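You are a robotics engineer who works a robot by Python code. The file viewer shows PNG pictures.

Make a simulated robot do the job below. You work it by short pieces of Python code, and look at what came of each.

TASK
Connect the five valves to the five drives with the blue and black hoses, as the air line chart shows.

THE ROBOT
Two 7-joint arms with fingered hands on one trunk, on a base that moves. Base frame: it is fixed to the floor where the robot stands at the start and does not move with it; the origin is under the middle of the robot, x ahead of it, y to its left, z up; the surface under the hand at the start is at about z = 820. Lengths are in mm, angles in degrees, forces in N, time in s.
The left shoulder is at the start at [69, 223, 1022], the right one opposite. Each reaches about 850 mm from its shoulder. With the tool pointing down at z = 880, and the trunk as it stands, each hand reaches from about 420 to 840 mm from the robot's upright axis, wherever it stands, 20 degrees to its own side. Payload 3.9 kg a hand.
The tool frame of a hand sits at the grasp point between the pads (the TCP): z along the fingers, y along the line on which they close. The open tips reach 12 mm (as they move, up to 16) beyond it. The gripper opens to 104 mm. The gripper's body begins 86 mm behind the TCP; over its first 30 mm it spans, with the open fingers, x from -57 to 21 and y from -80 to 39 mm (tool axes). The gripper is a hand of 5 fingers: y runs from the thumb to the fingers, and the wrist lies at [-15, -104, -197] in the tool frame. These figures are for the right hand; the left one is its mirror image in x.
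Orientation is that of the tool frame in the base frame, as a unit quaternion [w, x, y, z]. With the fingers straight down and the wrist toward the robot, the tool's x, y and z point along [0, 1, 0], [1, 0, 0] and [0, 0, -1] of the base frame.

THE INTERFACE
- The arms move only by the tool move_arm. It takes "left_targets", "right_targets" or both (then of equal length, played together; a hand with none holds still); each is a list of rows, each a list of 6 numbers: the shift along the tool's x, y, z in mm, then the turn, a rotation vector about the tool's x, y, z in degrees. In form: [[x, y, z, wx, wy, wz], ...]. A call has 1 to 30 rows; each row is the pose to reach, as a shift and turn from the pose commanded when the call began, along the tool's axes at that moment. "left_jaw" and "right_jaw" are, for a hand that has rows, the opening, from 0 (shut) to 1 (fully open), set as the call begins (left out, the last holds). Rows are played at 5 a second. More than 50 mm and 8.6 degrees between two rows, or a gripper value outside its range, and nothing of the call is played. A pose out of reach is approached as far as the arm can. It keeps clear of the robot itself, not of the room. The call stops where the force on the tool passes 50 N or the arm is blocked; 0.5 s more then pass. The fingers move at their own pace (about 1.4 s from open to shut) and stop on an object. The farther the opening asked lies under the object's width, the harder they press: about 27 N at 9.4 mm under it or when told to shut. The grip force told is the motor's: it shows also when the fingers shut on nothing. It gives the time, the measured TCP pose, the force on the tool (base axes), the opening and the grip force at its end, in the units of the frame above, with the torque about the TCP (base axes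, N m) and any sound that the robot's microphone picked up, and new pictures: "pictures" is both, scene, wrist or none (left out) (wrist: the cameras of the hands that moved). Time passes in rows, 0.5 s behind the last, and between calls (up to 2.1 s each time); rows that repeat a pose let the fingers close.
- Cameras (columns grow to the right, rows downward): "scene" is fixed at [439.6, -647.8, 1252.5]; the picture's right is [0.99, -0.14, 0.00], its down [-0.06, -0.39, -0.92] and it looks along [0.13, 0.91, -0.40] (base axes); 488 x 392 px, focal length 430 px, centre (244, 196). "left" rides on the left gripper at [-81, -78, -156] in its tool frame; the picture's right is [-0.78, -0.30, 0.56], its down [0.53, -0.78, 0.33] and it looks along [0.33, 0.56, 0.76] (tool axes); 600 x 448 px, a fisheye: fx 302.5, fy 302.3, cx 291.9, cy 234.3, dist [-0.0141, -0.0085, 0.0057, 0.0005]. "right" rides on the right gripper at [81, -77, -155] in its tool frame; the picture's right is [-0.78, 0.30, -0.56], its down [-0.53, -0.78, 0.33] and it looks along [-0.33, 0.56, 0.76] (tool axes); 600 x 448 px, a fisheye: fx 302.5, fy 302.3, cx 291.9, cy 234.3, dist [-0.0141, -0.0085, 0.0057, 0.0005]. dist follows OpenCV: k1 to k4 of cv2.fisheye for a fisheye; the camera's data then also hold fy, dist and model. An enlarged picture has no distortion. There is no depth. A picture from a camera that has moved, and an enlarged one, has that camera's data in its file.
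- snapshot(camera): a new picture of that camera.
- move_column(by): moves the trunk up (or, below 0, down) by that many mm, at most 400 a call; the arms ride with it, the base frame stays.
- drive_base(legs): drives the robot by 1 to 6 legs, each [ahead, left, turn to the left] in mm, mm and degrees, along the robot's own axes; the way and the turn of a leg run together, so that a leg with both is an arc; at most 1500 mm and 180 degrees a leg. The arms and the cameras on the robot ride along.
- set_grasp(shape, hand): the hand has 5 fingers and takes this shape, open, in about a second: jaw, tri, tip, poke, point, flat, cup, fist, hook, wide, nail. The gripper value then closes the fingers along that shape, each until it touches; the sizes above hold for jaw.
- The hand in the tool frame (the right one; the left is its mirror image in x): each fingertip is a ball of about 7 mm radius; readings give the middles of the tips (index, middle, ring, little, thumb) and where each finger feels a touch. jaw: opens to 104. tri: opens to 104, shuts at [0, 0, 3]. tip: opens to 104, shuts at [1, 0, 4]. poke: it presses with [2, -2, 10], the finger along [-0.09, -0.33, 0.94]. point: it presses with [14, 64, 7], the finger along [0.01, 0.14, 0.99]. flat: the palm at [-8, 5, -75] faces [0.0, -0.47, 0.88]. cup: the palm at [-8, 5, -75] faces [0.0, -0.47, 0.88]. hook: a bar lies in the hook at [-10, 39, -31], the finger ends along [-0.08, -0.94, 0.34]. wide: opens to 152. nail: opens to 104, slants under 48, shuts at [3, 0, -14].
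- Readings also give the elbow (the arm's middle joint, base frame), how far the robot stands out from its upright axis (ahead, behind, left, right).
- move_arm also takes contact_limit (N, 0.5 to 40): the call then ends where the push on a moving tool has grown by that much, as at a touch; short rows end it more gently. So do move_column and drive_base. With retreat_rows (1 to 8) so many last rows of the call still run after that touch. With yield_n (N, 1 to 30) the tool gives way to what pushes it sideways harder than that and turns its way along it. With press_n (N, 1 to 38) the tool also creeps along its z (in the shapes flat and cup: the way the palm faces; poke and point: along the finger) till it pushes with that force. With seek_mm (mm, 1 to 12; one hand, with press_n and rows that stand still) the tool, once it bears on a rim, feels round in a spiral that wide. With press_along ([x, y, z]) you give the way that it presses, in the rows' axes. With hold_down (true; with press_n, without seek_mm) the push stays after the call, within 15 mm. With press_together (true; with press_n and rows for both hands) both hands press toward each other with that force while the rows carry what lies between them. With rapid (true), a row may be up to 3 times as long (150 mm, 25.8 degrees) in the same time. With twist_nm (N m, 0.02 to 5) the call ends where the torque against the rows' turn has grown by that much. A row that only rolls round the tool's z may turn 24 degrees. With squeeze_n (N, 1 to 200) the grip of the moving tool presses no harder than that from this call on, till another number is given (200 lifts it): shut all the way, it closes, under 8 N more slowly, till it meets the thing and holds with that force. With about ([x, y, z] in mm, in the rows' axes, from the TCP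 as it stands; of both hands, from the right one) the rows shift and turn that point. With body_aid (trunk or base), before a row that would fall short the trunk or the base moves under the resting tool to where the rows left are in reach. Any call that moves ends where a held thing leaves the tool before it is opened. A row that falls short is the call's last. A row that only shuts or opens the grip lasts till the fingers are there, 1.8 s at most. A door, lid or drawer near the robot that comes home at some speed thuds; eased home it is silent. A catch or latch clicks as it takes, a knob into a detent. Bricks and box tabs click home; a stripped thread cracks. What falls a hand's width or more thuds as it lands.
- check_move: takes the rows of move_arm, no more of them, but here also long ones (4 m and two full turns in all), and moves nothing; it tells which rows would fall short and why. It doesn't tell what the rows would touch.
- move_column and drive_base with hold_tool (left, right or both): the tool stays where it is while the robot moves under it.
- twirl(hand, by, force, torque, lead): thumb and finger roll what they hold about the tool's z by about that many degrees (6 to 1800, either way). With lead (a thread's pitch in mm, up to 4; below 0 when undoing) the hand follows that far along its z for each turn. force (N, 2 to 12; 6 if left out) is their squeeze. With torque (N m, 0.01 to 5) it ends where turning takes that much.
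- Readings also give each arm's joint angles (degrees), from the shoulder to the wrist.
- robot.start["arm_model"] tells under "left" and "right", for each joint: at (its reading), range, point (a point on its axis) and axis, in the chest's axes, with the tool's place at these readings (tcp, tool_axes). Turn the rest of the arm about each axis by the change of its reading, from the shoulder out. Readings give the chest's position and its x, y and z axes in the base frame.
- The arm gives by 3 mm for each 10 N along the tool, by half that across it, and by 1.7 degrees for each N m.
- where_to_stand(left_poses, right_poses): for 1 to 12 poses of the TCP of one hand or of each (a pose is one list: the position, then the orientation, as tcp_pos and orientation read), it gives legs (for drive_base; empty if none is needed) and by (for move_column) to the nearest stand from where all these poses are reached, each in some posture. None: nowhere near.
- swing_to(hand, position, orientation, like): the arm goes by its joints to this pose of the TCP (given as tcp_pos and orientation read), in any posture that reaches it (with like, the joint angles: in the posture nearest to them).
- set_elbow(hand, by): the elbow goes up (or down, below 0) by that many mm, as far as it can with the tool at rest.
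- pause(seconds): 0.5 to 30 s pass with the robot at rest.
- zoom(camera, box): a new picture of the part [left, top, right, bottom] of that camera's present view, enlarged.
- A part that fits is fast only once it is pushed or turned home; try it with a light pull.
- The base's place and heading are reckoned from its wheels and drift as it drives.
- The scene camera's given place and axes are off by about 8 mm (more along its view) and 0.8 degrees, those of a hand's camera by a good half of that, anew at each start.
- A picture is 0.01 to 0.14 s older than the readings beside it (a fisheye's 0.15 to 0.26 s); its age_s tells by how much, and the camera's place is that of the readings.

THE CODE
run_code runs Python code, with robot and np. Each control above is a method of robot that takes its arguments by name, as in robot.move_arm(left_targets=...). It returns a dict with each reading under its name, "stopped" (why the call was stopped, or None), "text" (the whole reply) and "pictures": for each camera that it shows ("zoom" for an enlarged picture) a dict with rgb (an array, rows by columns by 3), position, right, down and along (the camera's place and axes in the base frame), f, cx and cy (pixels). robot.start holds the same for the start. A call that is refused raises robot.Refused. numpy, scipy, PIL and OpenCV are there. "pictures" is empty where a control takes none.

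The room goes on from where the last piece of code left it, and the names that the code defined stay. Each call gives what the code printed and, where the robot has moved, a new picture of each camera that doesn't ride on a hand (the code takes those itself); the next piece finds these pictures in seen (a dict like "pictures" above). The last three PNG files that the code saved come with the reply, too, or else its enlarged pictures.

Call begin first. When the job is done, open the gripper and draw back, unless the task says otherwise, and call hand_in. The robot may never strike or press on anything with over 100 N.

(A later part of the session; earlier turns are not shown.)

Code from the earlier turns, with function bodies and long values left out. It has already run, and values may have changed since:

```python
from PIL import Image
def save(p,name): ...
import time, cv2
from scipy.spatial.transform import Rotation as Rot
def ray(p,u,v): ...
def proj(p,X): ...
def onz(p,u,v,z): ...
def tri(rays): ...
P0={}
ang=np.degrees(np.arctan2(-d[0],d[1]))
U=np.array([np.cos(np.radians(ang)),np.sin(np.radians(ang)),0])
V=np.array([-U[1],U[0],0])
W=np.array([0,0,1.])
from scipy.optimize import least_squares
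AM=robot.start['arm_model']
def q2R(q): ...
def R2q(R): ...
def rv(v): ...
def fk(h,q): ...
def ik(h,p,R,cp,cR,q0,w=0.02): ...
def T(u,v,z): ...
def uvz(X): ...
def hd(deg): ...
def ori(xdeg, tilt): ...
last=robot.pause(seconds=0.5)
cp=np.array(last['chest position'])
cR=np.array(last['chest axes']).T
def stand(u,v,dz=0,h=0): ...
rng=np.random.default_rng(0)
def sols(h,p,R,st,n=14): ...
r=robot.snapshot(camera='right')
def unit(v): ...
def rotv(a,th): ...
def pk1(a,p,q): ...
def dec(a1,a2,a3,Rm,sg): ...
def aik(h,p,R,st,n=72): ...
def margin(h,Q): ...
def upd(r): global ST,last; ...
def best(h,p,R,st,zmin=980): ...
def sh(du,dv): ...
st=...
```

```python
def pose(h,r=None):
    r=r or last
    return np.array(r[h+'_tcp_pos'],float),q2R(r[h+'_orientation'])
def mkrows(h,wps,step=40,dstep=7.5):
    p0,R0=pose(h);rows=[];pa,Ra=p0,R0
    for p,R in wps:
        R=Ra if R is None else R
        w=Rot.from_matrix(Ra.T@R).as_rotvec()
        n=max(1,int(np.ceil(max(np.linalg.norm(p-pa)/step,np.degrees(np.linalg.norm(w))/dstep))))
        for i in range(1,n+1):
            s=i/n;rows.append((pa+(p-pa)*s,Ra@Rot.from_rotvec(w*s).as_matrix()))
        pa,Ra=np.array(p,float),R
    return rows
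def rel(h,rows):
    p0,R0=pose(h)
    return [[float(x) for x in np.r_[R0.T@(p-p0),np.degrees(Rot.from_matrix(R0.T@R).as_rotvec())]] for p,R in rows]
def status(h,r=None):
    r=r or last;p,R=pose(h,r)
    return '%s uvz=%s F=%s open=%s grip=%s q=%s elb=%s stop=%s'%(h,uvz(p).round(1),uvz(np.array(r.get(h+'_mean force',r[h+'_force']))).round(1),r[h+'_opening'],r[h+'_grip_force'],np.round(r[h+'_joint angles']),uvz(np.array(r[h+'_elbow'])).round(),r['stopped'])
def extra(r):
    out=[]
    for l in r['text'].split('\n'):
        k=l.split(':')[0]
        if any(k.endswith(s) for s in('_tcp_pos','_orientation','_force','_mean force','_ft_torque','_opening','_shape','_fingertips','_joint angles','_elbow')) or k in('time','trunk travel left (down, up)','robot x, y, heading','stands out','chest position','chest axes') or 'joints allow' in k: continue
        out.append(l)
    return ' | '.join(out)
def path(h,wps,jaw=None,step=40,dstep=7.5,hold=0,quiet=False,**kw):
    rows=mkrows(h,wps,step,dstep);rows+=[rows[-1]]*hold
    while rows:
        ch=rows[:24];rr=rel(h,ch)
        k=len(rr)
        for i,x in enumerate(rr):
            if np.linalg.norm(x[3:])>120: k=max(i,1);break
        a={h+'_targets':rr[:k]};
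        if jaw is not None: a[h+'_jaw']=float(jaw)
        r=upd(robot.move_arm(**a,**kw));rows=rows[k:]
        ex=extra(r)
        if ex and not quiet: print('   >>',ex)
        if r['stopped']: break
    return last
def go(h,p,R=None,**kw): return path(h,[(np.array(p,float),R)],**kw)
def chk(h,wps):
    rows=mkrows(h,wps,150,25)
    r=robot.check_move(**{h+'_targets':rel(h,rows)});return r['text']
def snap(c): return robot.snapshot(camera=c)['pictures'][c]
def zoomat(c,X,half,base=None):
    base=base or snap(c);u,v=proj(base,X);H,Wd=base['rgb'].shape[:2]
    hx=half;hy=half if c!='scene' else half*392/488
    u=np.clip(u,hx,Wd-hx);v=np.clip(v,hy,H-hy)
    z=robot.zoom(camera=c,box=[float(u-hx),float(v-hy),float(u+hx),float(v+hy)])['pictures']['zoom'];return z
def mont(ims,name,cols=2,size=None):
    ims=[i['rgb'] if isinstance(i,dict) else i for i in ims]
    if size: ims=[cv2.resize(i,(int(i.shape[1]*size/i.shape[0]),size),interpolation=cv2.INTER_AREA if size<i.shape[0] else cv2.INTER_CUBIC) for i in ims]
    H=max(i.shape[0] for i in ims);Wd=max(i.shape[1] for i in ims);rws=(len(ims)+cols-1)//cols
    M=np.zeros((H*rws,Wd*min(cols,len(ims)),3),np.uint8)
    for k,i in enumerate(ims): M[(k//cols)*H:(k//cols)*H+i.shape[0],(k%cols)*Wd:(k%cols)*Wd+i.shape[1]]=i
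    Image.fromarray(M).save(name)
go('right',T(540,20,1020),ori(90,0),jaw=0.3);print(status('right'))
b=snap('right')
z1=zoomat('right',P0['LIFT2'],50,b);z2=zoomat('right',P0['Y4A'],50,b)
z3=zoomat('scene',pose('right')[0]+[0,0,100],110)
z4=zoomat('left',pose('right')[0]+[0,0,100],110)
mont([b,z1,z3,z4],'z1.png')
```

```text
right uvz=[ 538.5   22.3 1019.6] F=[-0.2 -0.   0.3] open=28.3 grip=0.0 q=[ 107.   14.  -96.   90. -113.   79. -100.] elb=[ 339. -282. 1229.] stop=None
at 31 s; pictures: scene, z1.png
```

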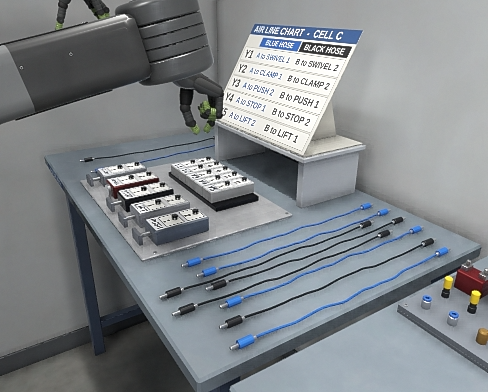

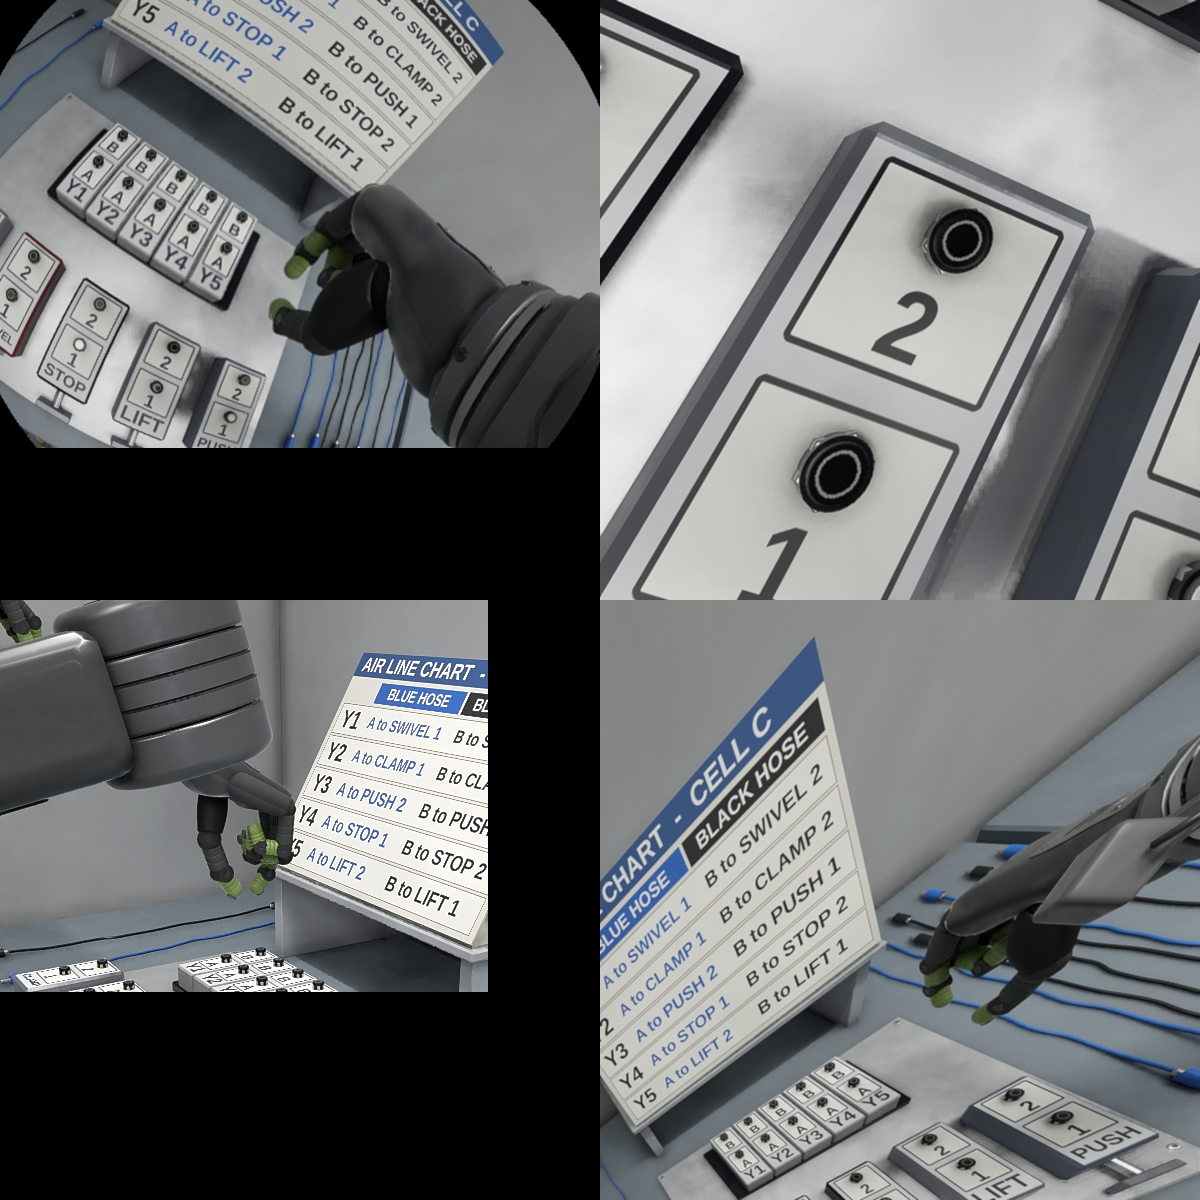

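```python
go('right',T(520,120,1020),ori(150,0));print(status('right'))
p,R=pose('right')
bl=snap('left')
z4=zoomat('left',p+R@[30,-50,-100],90,bl)
z3=zoomat('scene',p+R@[30,-50,-100],100)
for z in (z3,z4):
    z['rgb']=z['rgb'].copy()
    for pt,c in [([81,-77,-155],(255,0,0)),([0,0,0],(255,255,0)),([-15,-104,-197],(0,255,255))]:
        cv2.circle(z['rgb'],tuple(int(x) for x in proj(z,p+R@pt)),3,c,-1)
mont([bl,z4,z3],'z1.png')
```

```text
right uvz=[ 521.4  118.5 1021.9] F=[ 0.3  1.  -0.7] open=32.5 grip=0.1 q=[  99.    9.  -86.   77.  -91.   59. -170.] elb=[ 351. -256. 1188.] stop=None
at 33 s; pictures: scene, z1.png
```

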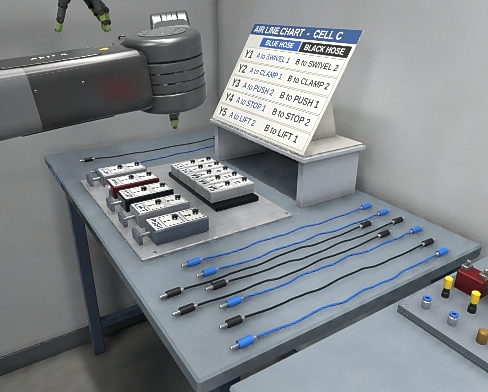

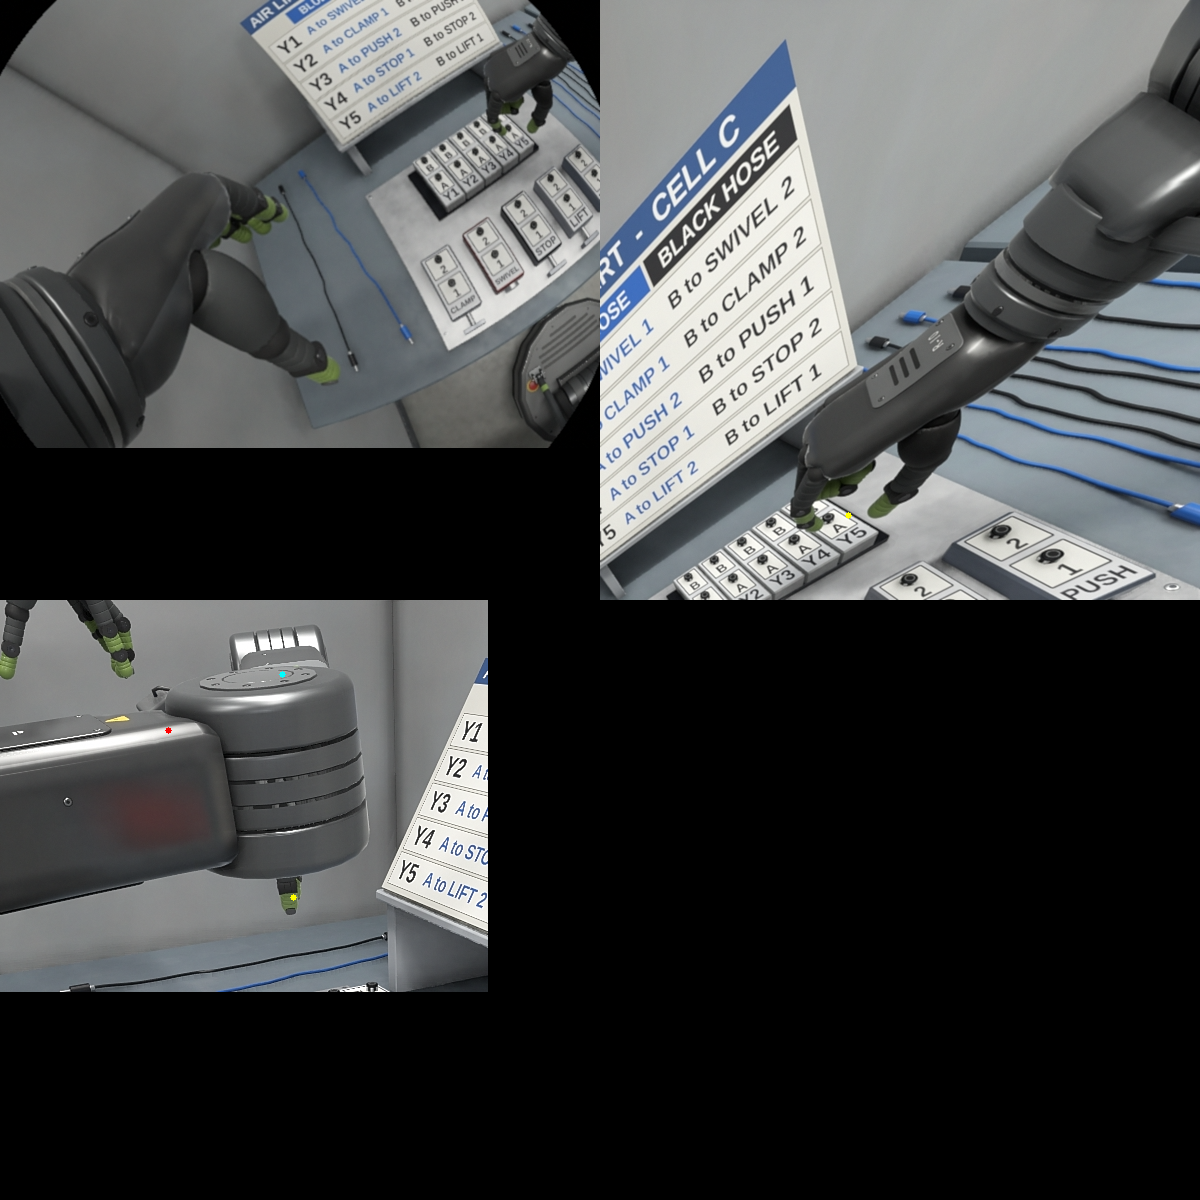

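```python
go('right',T(470,20,1100),ori(130,0));print(status('right'))
def cands(h,p,R,st=None,n=120):
    Q,E=aik(h,p,R,st or ST,n);return Q,E,margin(h,Q) if len(Q) else np.zeros(0)
p,R=T(470,20,1100),ori(130,0)
Q,E,m=cands('right',p,R);k=(Q[:,5]<0)&(E[:,2]>1100)&(Q[:,2]<0)
for q,e,mm in list(zip(Q[k],E[k],m[k]))[::3]: print(q.round(),uvz(e).round(),round(mm))
q=np.array(last['right_joint angles']);q[4]+=180;q[5]*=-1;q[6]+=180
r=upd(robot.swing_to(hand='right',position=list(map(float,p)),orientation=R2q(R),like=list(map(float,q))));print(status('right'),extra(r))
p,R=pose('right');bl=snap('left')
z4=zoomat('left',p+R@[60,-70,-130],70,bl)
z3=zoomat('scene',p+R@[30,-50,-100],100)
for z in (z3,z4):
    z['rgb']=z['rgb'].copy()
    for pt,c in [([81,-77,-155],(255,0,0)),([0,0,0],(255,255,0)),([-15,-104,-197],(0,255,255))]:
        cv2.circle(z['rgb'],tuple(int(x) for x in proj(z,p+R@pt)),3,c,-1)
mont([bl,z4],'z1.png')
```

```text
right uvz=[ 470.3   21.7 1097.1] F=[ 0.8 -0.  -0.6] open=32.5 grip=0.1 q=[ 110.   26.  -86.  102.  -96.   69. -139.] elb=[ 315. -350. 1243.] stop=None
[ 123.   25. -101.  101.   94.  -57.   40.] [ 293. -342. 1302.] 43
[116.  25. -92. 101.  88. -64.  40.] [ 307. -346. 1269.] 43
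[108.  25. -82. 101.  83. -72.  40.] [ 320. -344. 1235.] 43
[101.  24. -73. 101.  78. -79.  38.] [ 330. -337. 1201.] 36
[ 94.  21. -65. 101.  73. -86.  37.] [ 337. -325. 1168.] 29
[ 88.  18. -57. 101.  68. -92.  34.] [ 342. -309. 1137.] 23
[ 83.  14. -49. 101.  62. -99.  31.] [ 344. -288. 1107.] 16
[ 154.    6. -142.  101.  148.  -24.   10.] [ 201. -244. 1431.] 5
[ 149.   11. -136.  101.  131.  -28.   23.] [ 218. -271. 1415.] 11
[ 144.   15. -129.  101.  119.  -34.   31.] [ 237. -295. 1395.] 18
[ 139.   19. -121.  101.  110.  -41.   35.] [ 254. -314. 1370.] 26
[ 132.   22. -113.  101.  102.  -48.   38.] [ 272. -329. 1343.] 34
[ 125.   24. -104.  101.   96.  -55.   40.] [ 288. -340. 1312.] 43
right uvz=[ 469.4   20.5 1099.4] F=[ 0.3  0.1 -0.1] open=32.5 grip=0.0 q=[111.  25. -84. 101.  85. -70.  40.] elb=[ 319. -346. 1240.] stop=None
at 40 s; pictures: scene, z1.png
```

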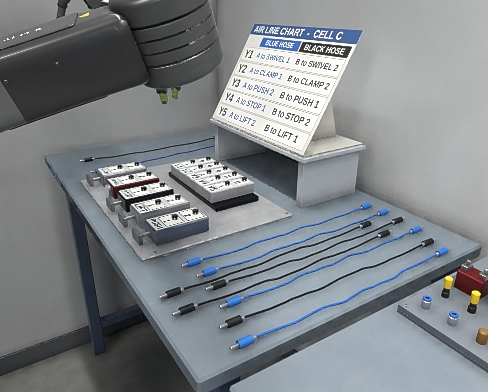

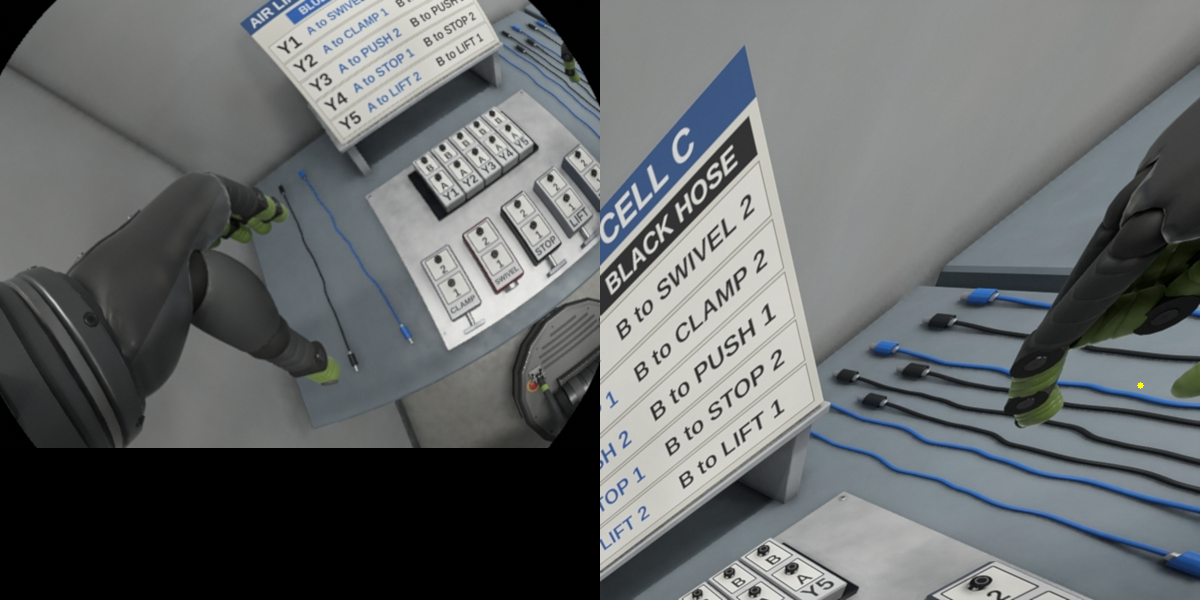

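```python
def oriH(h,idx,tilt):
    # idx: heading of the index side; tilt>0: index side lower
    return ori(idx,tilt) if h=='right' else ori(idx+180,-tilt)
def best(h,p,R,st,zmin=980):
    Q,E=aik(h,p,R,st,36)
    k=(E[:,2]>zmin)&(Q[:,5]<0)
    if not k.any(): return -1
    return margin(h,Q[k]).max()
for du,dv in [(0,0),(60,60)]:
  st=sh(du,dv)
  for h in('right','left'):
    print('stand',du,dv,h);print('        ',' '.join('%3d'%x for x in range(0,360,30)))
    L=[('Y1B',T(656,223,895),50),('Y5A',T(610,44,895),50),('CL1',T(439,306,885),50),('STOP1',T(439,134,885),50),('PUSH1',T(439,-38,885),50)]
    L+=[('near1',T(420,-150,829),-40),('near8',T(400,-375,829),-40),('mid',T(600,-300,829),-40),('far',T(780,-200,829),-40)] if h=='right' else [('nearL',T(410,420,829),-40),('midL',T(600,500,829),-40),('farL',T(780,420,829),-40),('Y1B-',T(656,223,895),-40),('CL1-',T(439,306,885),-40),('ST1-',T(439,134,885),-40),('farL+',T(840,420,829),50),('farL2+',T(840,527,829),50)]
    for n,p,t in L:
        print('  %6s'%n,' '.join('%3d'%best(h,p,oriH(h,x,t),st) for x in range(0,360,30)))
```

```text
stand 0 0 right
           0  30  60  90 120 150 180 210 240 270 300 330
     Y1B  -1  -1  -1  -1  -1  -1   7  -1  -1  -1  -1  -1
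     Y5A  -1  -1  -1  -1  16  33  44  44  21  -1  -1  -1
     CL1  -1  -1  -1  -1  -1  -1   4  14  11  -1  -1  -1
   STOP1  -1  -1  -1  -1   3  19  33  38  41  23  -1  -1
   PUSH1  -1  -1   4   9  20  16  15  27  43  18   5  -1
   near1  12  11  12  22  41  44  26  14   7   8  13  13
   near8  13  13  24  43  42  25  13   8   8  12   9  12
     mid  19  44  53  65  13  -1  -1  -1  -1  -1   6   5
     far  -1  35  25  -1  -1  -1  -1  -1  -1  -1  -1  -1
stand 0 0 left
           0  30  60  90 120 150 180 210 240 270 300 330
     Y1B  -1  -1  -1  -1  -1  33  64  52  47  31  -1  -1
     Y5A  -1  -1  -1  -1  20  54  50  48  31  14  -1  -1
     CL1   0   1  -1   7  16  40  24  10   9  12   8   8
   STOP1  -1  -1   4   9  33  28  12   8  16  14  12   3
   PUSH1  -1  -1   3  22  48  29  20  26  12   2  -1  -1
   nearL  16  12  11   9   7   0   1  19  38  52  32  19
    midL  38  19  16  -1  -1  -1  -1  -1  -1  -1  57  63
    farL  -1  -1  -1  -1  -1  -1  -1  -1  -1  -1  -1  -1
    Y1B-  16  10  -1  -1  -1  -1  -1  -1  -1  63  57  41
    CL1-   5  12  12   7   5   2  12  28  45  34  17   8
    ST1-  13  14   9   5   3   9  25  41  39  20   9   7
   farL+  -1  -1  -1  -1  -1  -1  -1  -1  -1  -1  -1  -1
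  farL2+  -1  -1  -1  -1  -1  -1  -1  -1  -1  -1  -1  -1
stand 60 60 right
           0  30  60  90 120 150 180 210 240 270 300 330
     Y1B  -1  -1  -1  -1  -1  12  26  28  -1  -1  -1  -1
     Y5A  -1  -1  -1  11  25  38  38  52  33  -1  -1  -1
     CL1  -1  -1  -1  -1  -1  -1  13  25  26  14  -1  -1
   STOP1  -1  -1  -1  -1   4  17  15  21  38  30   5  -1
   PUSH1   3   6  10  13  13   1   2  15  34  20   5   5
   near1   8   1   4  16  33  41  29  21  14  14  14  12
   near8   7  12  27  37  38  23  14  13   9  10   8   8
     mid  18  35  46  60  36  -1  -1  -1  -1  -1  12  11
     far  35  51  55  -1  -1  -1  -1  -1  -1  -1  -1  -1
stand 60 60 left
           0  30  60  90 120 150 180 210 240 270 300 330
     Y1B  -1  -1  -1  -1  14  48  46  38  36  24  14  -1
     Y5A  -1  -1  -1  -1  34  53  40  40  22   7  -1  -1
     CL1   3   4   7   8  24  25   8  -1  -1   7   8   6
   STOP1   2   5   5  20  33  14   2   3  15  11   8   7
   PUSH1  -1  -1   4  31  39  23  18  16   1  -1  -1  -1
   nearL   4   8   7  10  12  13  21  30  45  33  16   5
    midL  26   6  10  -1  -1  -1  -1  -1  -1  52  57  42
    farL  39  -1  -1  -1  -1  -1  -1  -1  -1  -1  43  59
    Y1B-   6   6  -1  -1  -1  -1  -1  -1  50  56  41  29
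    CL1-   4  10  11  11  11  14  21  35  35  17   2  -1
    ST1-  15  11   9   9  10  19  33  44  24   8   1   8
   farL+  -1  -1  -1  -1  -1  -1  -1  21  25  -1  -1  -1
  farL2+  -1  -1  -1  -1  -1  -1  -1  -1  -1  -1  -1  -1
at 40 s; pictures: none, as the robot has not moved
```

```python
def rect(p,c,ax,ay,hw,hh,s):
    xs=(np.arange(int(2*hw*s)+1)/s-hw);ys=(np.arange(int(2*hh*s)+1)/s-hh)
    X=c+xs[None,:,None]*ax+ys[:,None,None]*ay
    m=proj(p,X).astype(np.float32)
    return cv2.remap(p['rgb'],m[...,0],m[...,1],cv2.INTER_CUBIC)
def top(p,c,hw,hh,s): return rect(p,c,-V,-U,hw,hh,s)
go('right',T(540,0,1000),ori(90,0));print(status('right'))
b=snap('right');ims=[];t0=time.time()
for k in ['LIFT1','LIFT2','STOP1','STOP2','Y1B','Y3A','Y5A','Y5B']:
    z=zoomat('right',P0[k],50,b);ims.append(top(z,P0[k],15,15,10))
print(time.time()-t0)
mont(ims,'z1.png',4)
```

```text
right uvz=[ 539.4   -2.6 1001. ] F=[-0.2 -1.3 -0.6] open=32.5 grip=0.0 q=[106.  18. -96.  94.  65. -78.  80.] elb=[ 339. -306. 1213.] stop=None
9.848787784576416
at 41 s; pictures: scene, z1.png
```

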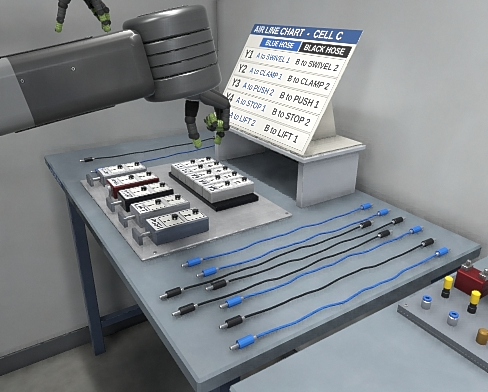

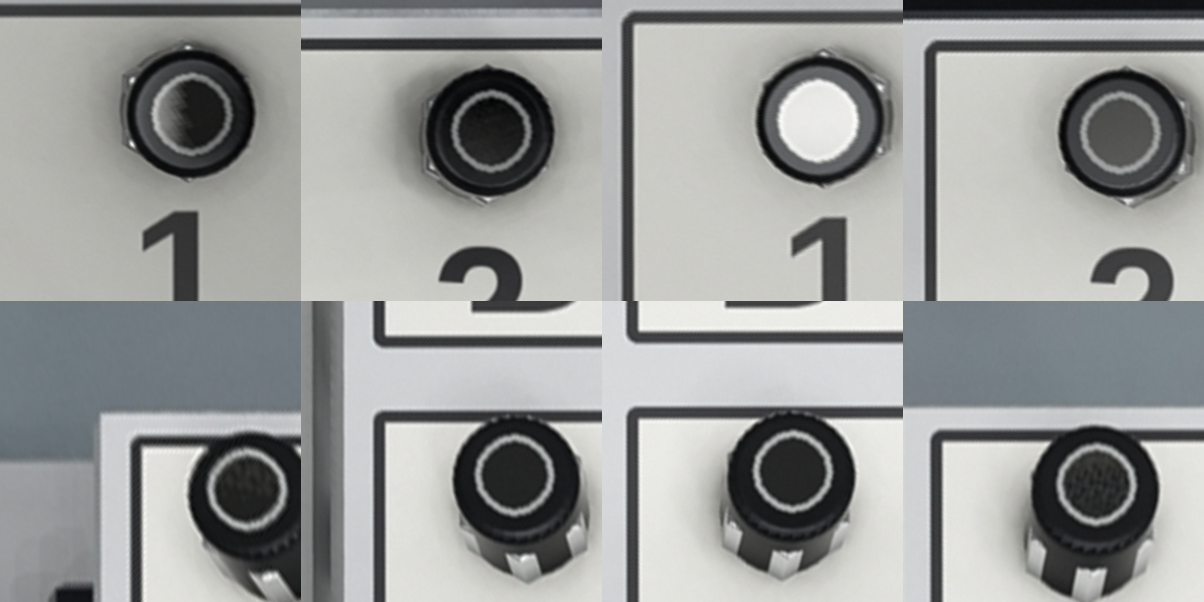

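```python
def ringt(s=10,r0=3.8):
    n=int(5*s);y,x=np.mgrid[-n:n+1,-n:n+1]/s;r=np.hypot(x,y)
    return np.exp(-(r-r0)**2/(2*.3**2)).astype(np.float32),((r<4.9)&(r>2.6)).astype(np.float32)
RT,RM=ringt()
def findport(z,c,hw=14):
    im=top(z,c,hw,hw,10);g=cv2.cvtColor(im,cv2.COLOR_RGB2GRAY).astype(np.float32)
    m=np.nan_to_num(cv2.matchTemplate(g,RT,cv2.TM_CCOEFF_NORMED,mask=RM),nan=0,posinf=0,neginf=0)
    i,j=np.unravel_index(m.argmax(),m.shape)
    if min(i,j)<1 or max(i,j)>m.shape[0]-2: return None,0
    di=.5*(m[i-1,j]-m[i+1,j])/(m[i-1,j]-2*m[i,j]+m[i+1,j]);dj=.5*(m[i,j-1]-m[i,j+1])/(m[i,j-1]-2*m[i,j]+m[i,j+1])
    return c-V*((j+dj+50)/10-hw)-U*((i+di+50)/10-hw),float(m[i,j])
def camR(p): return Rot.from_matrix(np.stack([p['right'],p['down'],p['along']],1)).as_matrix()
def sight(c,P,names=None,half=55,hw=14,fix=lambda z,c:z,maxz=7):
    b=snap(c);H,Wd=b['rgb'].shape[:2];out=[]
    todo=[k for k in (names or P) if (lambda uv:12<uv[0]<Wd-12 and 12<uv[1]<H-12)(proj(b,P[k])) and unit(b['position']-P[k])[2]>.3]
    n=0
    while todo and n<maxz:
        uv=np.array([proj(b,P[k]) for k in todo]);D=abs(uv[:,None]-uv[None]).max(2)<half*.7
        i=D.sum(1).argmax();grp=[k for k,d in zip(todo,D[i]) if d]
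        z=zoomat(c,P[todo[i]],half,b);n+=1;zf=fix(z,c)
        for k in grp:
            todo.remove(k);X,s=findport(zf,P[k],hw)
            if s>.6:
                u,v=proj(zf,X)
                out.append(dict(cam=c,k=k,s=s,X=X,pos=np.array(z['position'],float),R=camR(z),d=unit([(u-z['cx'])/z['f'],(v-z['cy'])/z['f'],1]),t=last['time']))
    return out
OBS=[]
t0=time.time()
for p,R in [(T(540,0,1000),ori(90,0)),(T(560,120,990),ori(90,-30)),(T(570,60,960),ori(120,20)),(T(480,40,1000),ori(160,-10)),(T(520,-20,960),ori(170,35)),(T(520,-60,1000),ori(60,-15))]:
    go('right',p,R);upd(robot.pause(seconds=.5));o=sight('right',P0);OBS+=o
    print(status('right'),len(o),np.mean([uvz(x['X']-P0[x['k']]) for x in o],0),time.time()-t0)
```

```text
right uvz=[ 540.5    1.3 1000.2] F=[ 0.1 -0.2 -0.4] open=32.5 grip=0.1 q=[106.  17. -96.  94.  65. -78.  80.] elb=[ 337. -305. 1213.] stop=None 12 [-0.94 -4.94  0.  ] 12.08261775970459
right uvz=[559.8 119.8 991. ] F=[-0.2  0.   0. ] open=32.5 grip=0.0 q=[ 94.  13. -90.  87.  57. -56.  94.] elb=[ 350. -277. 1150.] stop=None 9 [ 1.95 -0.86  0.  ] 26.58354091644287
right uvz=[570.9  60.  959. ] F=[0.1 0.4 0.2] open=32.5 grip=0.1 q=[ 104.    4. -104.   80.   61.  -67.   50.] elb=[ 349. -228. 1206.] stop=None 11 [-2.57 -2.85  0.  ] 43.754213094711304
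right uvz=[480.3  41.3 999.8] F=[ 0.   0.3 -0.3] open=32.5 grip=0.0 q=[ 95.  23. -84.  86. 105. -61.  -7.] elb=[ 334. -336. 1157.] stop=None 6 [-0.7  -4.65  0.  ] 60.54574275016785
right uvz=[518.5 -21.4 961.4] F=[ 0.1 -0.1  0.4] open=32.5 grip=0.1 q=[ 96.  35. -96. 111.  56. -46.  -1.] elb=[ 307. -395. 1161.] stop=None 6 [-2.26 -5.31  0.  ] 73.11284685134888
right uvz=[520.6 -60.  999.9] F=[ 0.1 -0.2  0.1] open=32.5 grip=0.1 q=[  84.   26.  -72.  108.   46. -103.  105.] elb=[ 328. -349. 1106.] stop=None 6 [-1.8 -6.7  0. ] 87.78700757026672
at 56 s; pictures: scene, 126_zoom.png, 127_zoom.png, 128_zoom.png
```

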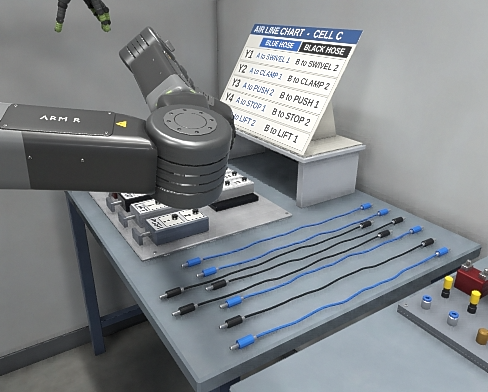

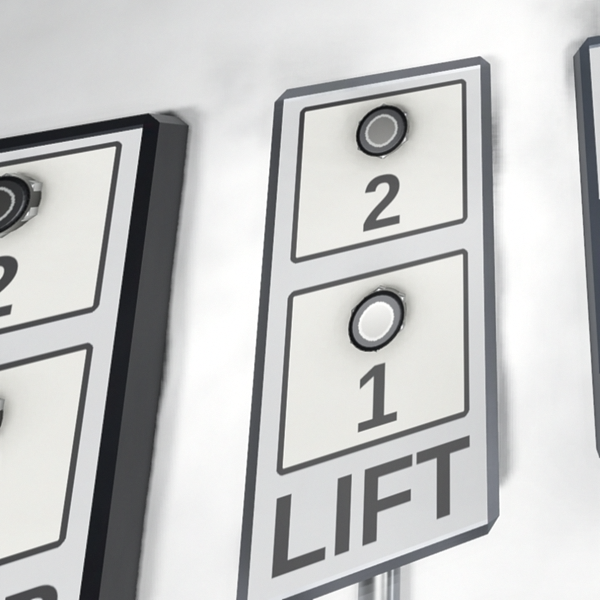

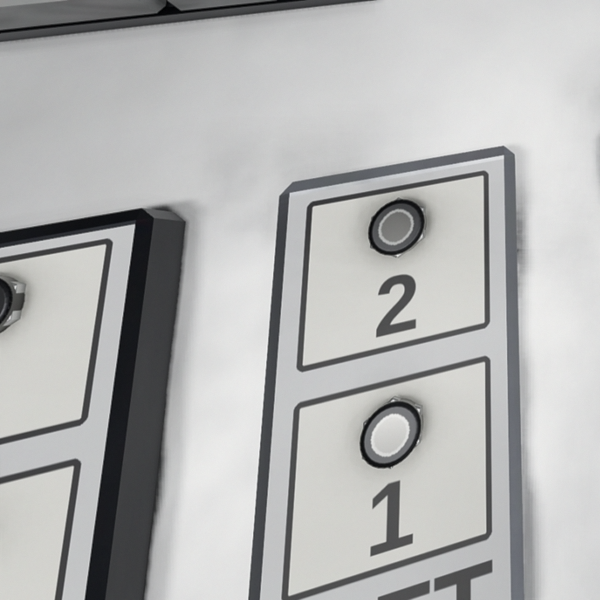

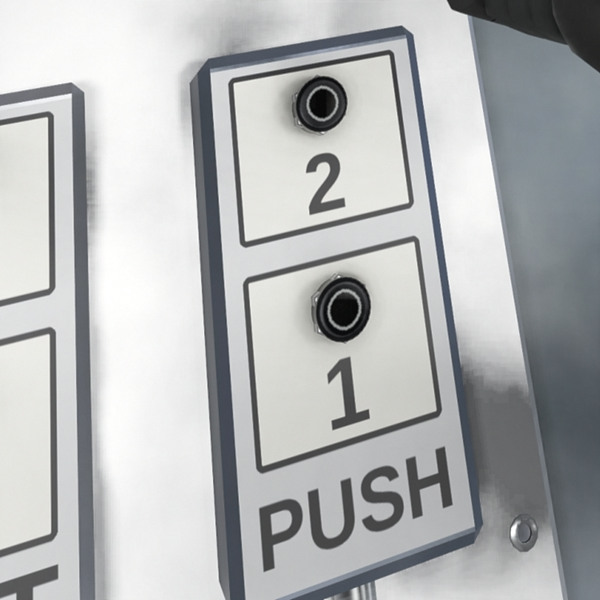

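```python
go('right',T(480,-230,1080),ori(130,0));print(status('right'))
robot.set_grasp(shape='tip',hand='left');upd(robot.pause(seconds=.5))
p,R=T(470,300,1130),oriH('left',-110,0)
Q,E,m=cands('left',p,R);k=(Q[:,5]<0)&(E[:,2]>1100)
i=np.argmax(np.where(k,m,-1));print(Q[i],uvz(E[i]),m[i],status('left'))
go('left',p,R,jaw=.3);print(status('left'))
mont([snap('left')],'z1.png')
```

```text
right uvz=[ 481.8 -231.  1078.4] F=[-0.6  0.8 -0.2] open=32.5 grip=0.0 q=[ 89.  58. -60. 105.  91. -80.   6.] elb=[ 212. -495. 1139.] stop=None
[123.32  68.11 -92.87 105.5   95.51 -75.76  19.86] [ 150.94  518.02 1214.66] 38.5 left uvz=[ 414.5  405.4 1211. ] F=[-0.1 -0.3  0.1] open=97.4 grip=0.0 q=[  6. 117.  24. 101. 110. -74.  21.] elb=[  38.  511. 1303.] stop=None
left uvz=[ 470.   302.9 1129.7] F=[ 0.1 -0.4 -0.5] open=34.1 grip=0.0 q=[-16. 123.  32. 106. 115. -54.  13.] elb=[ 105.  493. 1320.] stop=None
at 63 s; pictures: scene, z1.png
```

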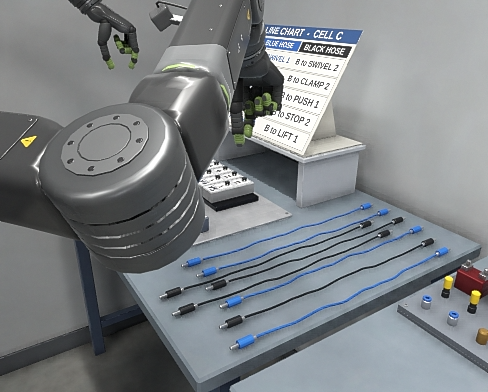

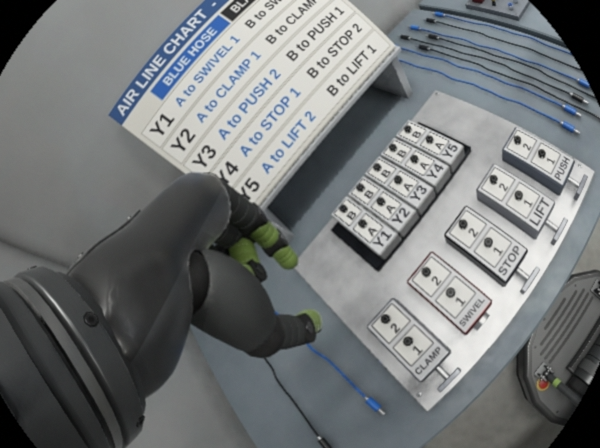

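```python
p,R=T(450,320,1150),oriH('left',-110,0)
r=upd(robot.swing_to(hand='left',position=list(map(float,p)),orientation=R2q(R),like=[110,65,-80,108,90,-85,20]));print(status('left'),extra(r))
t0=time.time()
for p,R in [(T(540,290,1000),oriH('left',-90,0)),(T(560,130,990),oriH('left',-90,-30)),(T(570,200,960),oriH('left',-120,20)),(T(500,100,1000),oriH('left',-150,-10)),(T(540,200,960),oriH('left',-170,35)),(T(560,60,1000),oriH('left',-90,5))]:
    go('left',p,R);upd(robot.pause(seconds=.5));o=sight('left',P0);OBS+=o
    print(status('left'),len(o),np.mean([uvz(x['X']-P0[x['k']]) for x in o],0),time.time()-t0)
mont([snap('left')],'z1.png')
```

```text
left uvz=[ 451.1  320.5 1152.9] F=[ 0.4 -0.7  1.2] open=32.2 grip=0.1 q=[106.  70. -68. 106.  92. -86.  18.] elb=[ 147.  526. 1189.] stop=None 
left uvz=[540.1 290.2 994.1] F=[ 0.  -0.2 -0.1] open=32.2 grip=0.1 q=[ 92.  60. -81. 104.  66. -72.  46.] elb=[ 206.  497. 1150.] stop=None 11 [2.17 3.34 0.  ] 18.847535133361816
left uvz=[556.  128.2 994.4] F=[-0.  -0.3  0.1] open=32.2 grip=0.2 q=[ 82.  50. -74. 103.  69. -54.  66.] elb=[ 248.  462. 1114.] stop=None 9 [ 1.8  -0.06  0.  ] 31.318490266799927
left uvz=[572.3 200.6 958.6] F=[ 0.  -0.2 -0.2] open=32.2 grip=0.1 q=[ 91.  46. -87. 102.  55. -66.  26.] elb=[ 267.  449. 1142.] stop=None 12 [-0.38 -1.28  0.  ] 47.110875844955444
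left uvz=[ 500.7  100.4 1000.2] F=[ 0.3 -0.2  0. ] open=32.2 grip=0.1 q=[ 90.  43. -78.  93. 104. -65. -10.] elb=[ 282.  432. 1141.] stop=None 9 [-0.78 -1.39  0.  ] 62.119309186935425
left uvz=[539.2 200.5 959.1] F=[-0.1 -0.1 -0.2] open=32.2 grip=0.1 q=[ 81.  60. -78. 109.  78. -44. -41.] elb=[ 204.  496. 1118.] stop=None 16 [-5.75  2.97  0.  ] 75.54891204833984
left uvz=[ 558.6   59.  1002.4] F=[ 0.1 -0.  -0. ] open=32.2 grip=0.1 q=[ 87.  22. -73.  94.  49. -94.  62.] elb=[ 339.  327. 1122.] stop=None 9 [ 3.88 -3.3   0.  ] 88.53507685661316
at 83 s; pictures: scene, z1.png
```

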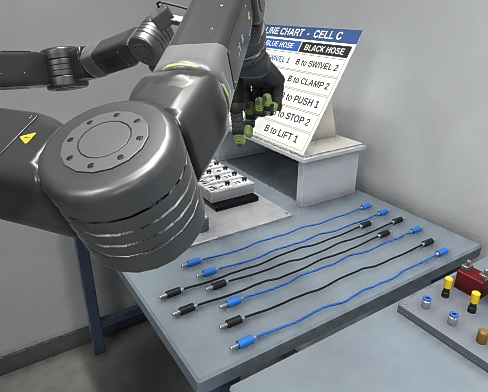

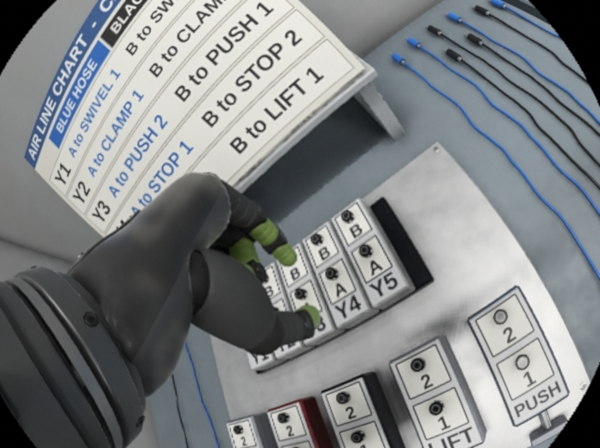

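```python
names=list(P0)
def resid(o,cal,X):
    R=o['R']@rv(cal[3:]);pos=o['pos']+o['R']@cal[:3];d=R@o['d'];e=X-pos
    return R.T@(e-(e@d)*d)
def ba(OBS,P,perview=0):
    views=sorted({(o['cam'],o['t']) for o in OBS});nv=len(views)
    def unpack(x):
        return dict(right=x[:6],left=x[6:12]),{k:x[12+3*i:15+3*i] for i,k in enumerate(names)},x[72:].reshape(-1,6)
    def f(x):
        cal,Pp,pv=unpack(x)
        r=[resid(o,cal[o['cam']]+(pv[views.index((o['cam'],o['t']))] if perview else 0),Pp[o['k']])/.2 for o in OBS]
        pr=[x[:12]/np.array([5,5,5,.6,.6,.6]*2),(x[12:72]-np.concatenate([P[k] for k in names]))/20]
        if perview: pr.append((pv/np.array([.5,.5,.5,.1,.1,.1])).ravel())
        return np.concatenate(r+pr)
    x0=np.r_[np.zeros(12),np.concatenate([P[k] for k in names]),np.zeros(6*nv if perview else 0)]
    s=least_squares(f,x0,loss='soft_l1',f_scale=2,max_nfev=25)
    cal,Pp,pv=unpack(s.x);return cal,Pp,pv,np.linalg.norm(s.fun[:3*len(OBS)].reshape(-1,3),axis=1)*.2,views
for pvw in(0,1):
    CAL,P1,pv,e,views=ba(OBS,P0,pvw)
    print(CAL,np.percentile(e,[50,90,100]))
    print([(o['cam'],o['k'],round(x,1)) for o,x in zip(OBS,e) if x>1.2])
print(pv)
for k in names: print(k,uvz(P1[k]),sum(o['k']==k for o in OBS))
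```

```text
{'right': array([  1.41,   0.63, -10.82,   0.4 ,  -0.07,   0.37]), 'left': array([-1.37,  4.17, -3.19,  0.37,  0.26, -0.02])} [0.36 1.01 1.61]
[('right', 'LIFT2', np.float64(1.2)), ('right', 'Y4A', np.float64(1.3)), ('right', 'Y5A', np.float64(1.3)), ('right', 'STOP1', np.float64(1.3)), ('left', 'CLAMP2', np.float64(1.4)), ('left', 'SWIVEL2', np.float64(1.6)), ('left', 'STOP2', np.float64(1.4)), ('left', 'LIFT1', np.float64(1.3)), ('left', 'LIFT2', np.float64(1.5))]
{'right': array([  0.52,  -1.83, -11.42,  -0.01,   0.14,   0.19]), 'left': array([-1.54,  4.16, -3.66,  0.39,  0.24, -0.03])} [0.04 0.07 0.18]
[]
[[ 0.14 -0.03 -0.71  0.    0.07  0.01]
 [ 0.06 -0.06 -0.02  0.03  0.   -0.07]
 [-0.    0.08  0.08 -0.   -0.01  0.07]
 [ 0.21 -0.16  0.05  0.03  0.04  0.06]
 [-0.38 -0.47  1.45  0.1  -0.12 -0.04]
 [-0.04  0.8  -0.44 -0.2   0.   -0.02]
 [ 0.06 -0.03 -0.61  0.01 -0.03 -0.01]
 [ 0.14 -0.09 -0.17 -0.    0.01 -0.04]
 [ 0.1   0.14  0.26 -0.04  0.05 -0.04]
 [-0.34 -0.31 -0.55  0.12 -0.04  0.02]
 [ 0.96  0.18  1.12 -0.01  0.13 -0.  ]
 [-0.89  0.08  0.07 -0.06 -0.11  0.07]]
CLAMP1 [437.93 309.79 873.08] 3
CLAMP2 [484.53 309.55 873.22] 4
SWIVEL1 [437.55 222.43 872.88] 4
SWIVEL2 [484.23 222.27 872.87] 7
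STOP1 [437.13 135.09 872.71] 3
STOP2 [483.9  134.81 872.83] 6
LIFT1 [436.86  47.52 872.43] 7
LIFT2 [483.58  47.32 872.54] 7
PUSH1 [436.51 -40.17 872.32] 6
PUSH2 [483.25 -40.15 872.51] 2
Y1A [611.3  225.69 880.84] 7
Y1B [658.85 225.47 881.01] 5
Y2A [611.09 179.97 880.91] 7
Y2B [658.7  179.78 880.98] 7
Y3A [611.03 134.24 880.8 ] 6
Y3B [658.63 134.08 880.93] 5
Y4A [610.91  88.55 880.71] 9
Y4B [658.52  88.39 880.82] 8
Y5A [610.74  42.84 880.67] 6
Y5B [658.38  42.69 880.65] 7
at 83 s; pictures: none, as the robot has not moved
```

```python
def fixcam(p,c):
    cal=CAL.get(c)
    if cal is None: return p
    q=dict(p);R=camR(p);q['position']=np.array(p['position'],float)+R@cal[:3];R=R@rv(cal[3:])
    q['right'],q['down'],q['along']=R.T;return q
def ba2(OBS,sp=.6,sr=.1):
    views=sorted({(o['cam'],o['t']) for o in OBS});nv=len(views)
    vi=np.array([views.index((o['cam'],o['t'])) for o in OBS]);ci=np.array([0 if o['cam']=='right' else 1 for o in OBS]);ki=np.array([names.index(o['k']) for o in OBS])
    Rr=np.array([o['R'] for o in OBS]);ps=np.array([o['pos'] for o in OBS]);ds=np.array([o['d'] for o in OBS]);Pin=np.array([P1[k] for k in names])
    def f(x):
        cal=x[:12].reshape(2,6)[ci]+x[72:].reshape(-1,6)[vi];X=x[12:72].reshape(-1,3)[ki]
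        R=Rr@Rot.from_rotvec(np.radians(cal[:,3:])).as_matrix();pos=ps+np.einsum('nij,nj->ni',Rr,cal[:,:3]);d=np.einsum('nij,nj->ni',R,ds);e=X-pos
        r=e-(e*d).sum(1)[:,None]*d
        return np.r_[r.ravel()/.06,x[:12]/np.array([4,4,7,.5,.5,.5]*2),(x[12:72]-Pin.ravel())/20,(x[72:].reshape(-1,6)/np.array([sp]*3+[sr]*3)).ravel()]
    s=least_squares(f,np.r_[np.zeros(12),Pin.ravel(),np.zeros(6*nv)],loss='soft_l1',f_scale=3)
    C=np.linalg.inv(s.jac.T@s.jac);return s.x,np.sqrt(np.diag(C))
x,sd=ba2(OBS);print(x[:12],sd[:12]);print(uvz(x[12:72].reshape(-1,3))[[0,8,10,19]],sd[12:18])
upd(robot.move_arm(right_targets=[[0]*6]*6,right_jaw=1.0))
p,R=pose('right');b=snap('right');ims=[]
for i in (0,4):
    X=p+R@last['right_fingertips'][i];z=zoomat('right',X,50,b);im=z['rgb'].copy()
    for zz,c in((z,(255,0,0)),(fixcam(z,'right'),(0,0,255))):
        uv=proj(zz,X);rad=7*zz['f']/((X-zz['position'])@zz['along'])
        cv2.circle(im,tuple(int(a) for a in uv),int(rad),c,1)
    ims.append(im)
mont(ims,'z1.png')
```

```text
[ -0.33  -1.66 -10.73  -0.01   0.15   0.17  -0.78   4.59  -2.96   0.36   0.22  -0.04] [0.44 0.39 0.73 0.07 0.06 0.08 0.45 0.39 0.72 0.07 0.06 0.08]
[[437.8  311.3  870.25]
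 [436.59 -40.6  869.94]
 [612.37 226.74 878.06]
 [659.82  42.62 877.72]] [0.61 0.56 0.73 0.57 0.57 0.71]
at 90 s; pictures: scene, z1.png
```

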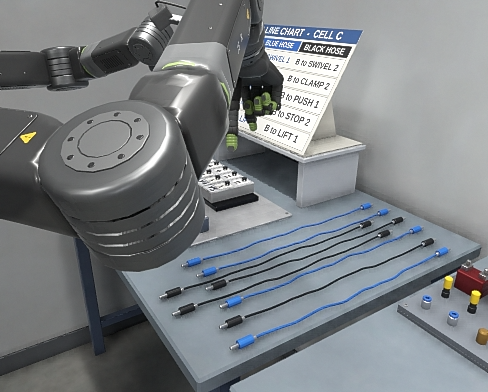

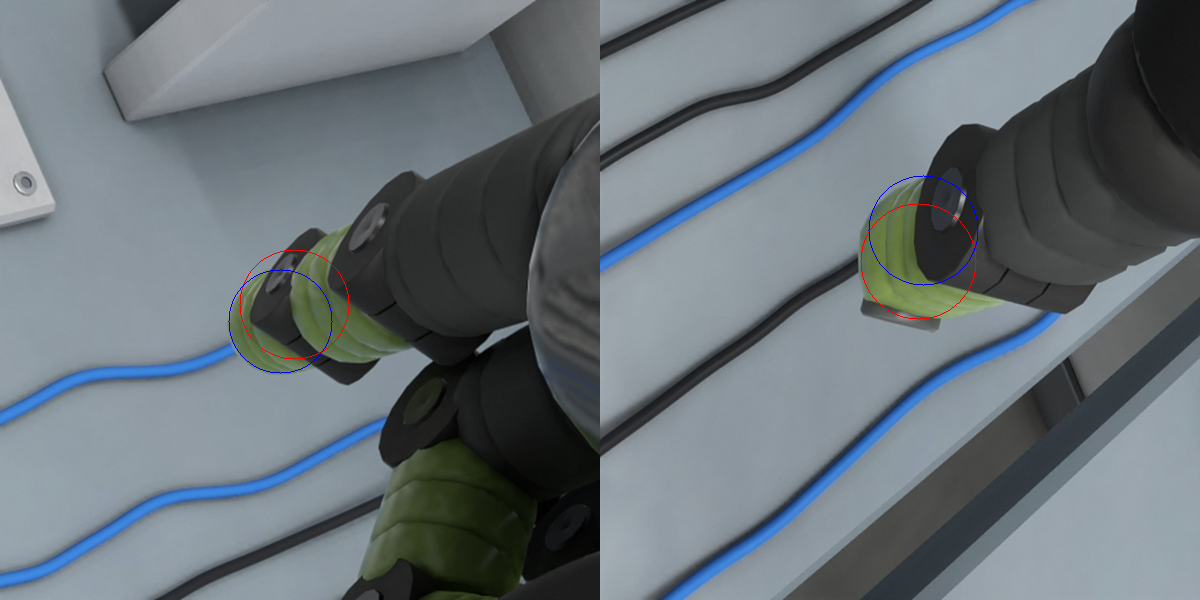

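```python
CAL=dict(right=x[:6].copy(),left=x[6:12].copy())
PP=x[12:72].reshape(-1,3);P={k:PP[i].copy() for i,k in enumerate(names)}
d=P['CLAMP1']+P['CLAMP2']-P['PUSH1']-P['PUSH2'];ang=np.degrees(np.arctan2(-d[0],d[1]));print(ang)
U=np.array([np.cos(np.radians(ang)),np.sin(np.radians(ang)),0]);V=np.array([-U[1],U[0],0])
for k in names: print(k,uvz(P[k]).round(1),end='; ')
def S(c): return fixcam(snap(c),c)
def Z(c,X,half,b=None):
    if b is None: b=S(c)
    return fixcam(zoomat(c,X,half,b),c)
def grid(im,c,hw,hh,s,stp=50,col=(255,255,0)):
    im=im.copy();cu,cv_=uvz(c)[:2]
    for v in np.arange(np.ceil((cv_-hw)/stp)*stp,cv_+hw,stp):
        x=int(round((cv_-v+hw)*s));cv2.line(im,(x,0),(x,8),col,1);cv2.putText(im,'%d'%v,(x-14,22),0,.42,col,1,cv2.LINE_AA)
        for u in np.arange(np.ceil((cu-hh)/stp)*stp,cu+hh,stp):
            y=int(round((cu-u+hh)*s));cv2.drawMarker(im,(x,y),col,cv2.MARKER_CROSS,5,1)
    for u in np.arange(np.ceil((cu-hh)/stp)*stp,cu+hh,stp):
        y=int(round((cu-u+hh)*s));cv2.line(im,(0,y),(8,y),col,1);cv2.putText(im,'%d'%u,(10,y+4),0,.42,col,1,cv2.LINE_AA)
    return im
def gtop(p,c,hw,hh,s,stp=50): return grid(top(p,c,hw,hh,s),c,hw,hh,s,stp)
go('left',T(480,330,1080),oriH('left',-120,0))
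go('right',T(500,-300,1000),ori(110,0),jaw=.25);upd(robot.pause(seconds=.5));print(status('right'))
b=S('right');c=T(600,-260,826)
z=Z('right',T(415,-180,827),60,b)
mont([gtop(b,c,200,320,1.4),gtop(z,T(415,-175,827),50,50,7,10)],'z1.png')
```

```text
24.2304510661533
CLAMP1 [436.8 312.8 870.2]; CLAMP2 [483.7 312.7 870.3]; SWIVEL1 [436.7 224.7 870.2]; SWIVEL2 [483.7 224.8 870.2]; STOP1 [436.6 136.8 870.2]; STOP2 [483.6 136.8 870.2]; LIFT1 [436.7  48.9 870. ]; LIFT2 [483.7  48.9 870. ]; PUSH1 [436.7 -39.1 869.9]; PUSH2 [483.7 -39.1 869.9]; Y1A [611.6 228.8 878.1]; Y1B [659.6 228.8 878.1]; Y2A [611.6 182.8 878.1]; Y2B [659.6 182.8 878. ]; Y3A [611.6 136.8 878. ]; Y3B [659.6 136.8 878. ]; Y4A [611.7  90.8 877.9]; Y4B [659.6  90.8 877.9]; Y5A [611.6  44.9 877.9]; Y5B [659.7  44.8 877.7]; right uvz=[ 500.2 -299.6 1001.4] F=[-0.1  0.2 -0.2] open=26.2 grip=0.1 q=[ 78.  67. -63. 108.  77. -69.  19.] elb=[ 166. -519. 1123.] stop=None
at 97 s; pictures: scene, z1.png
```

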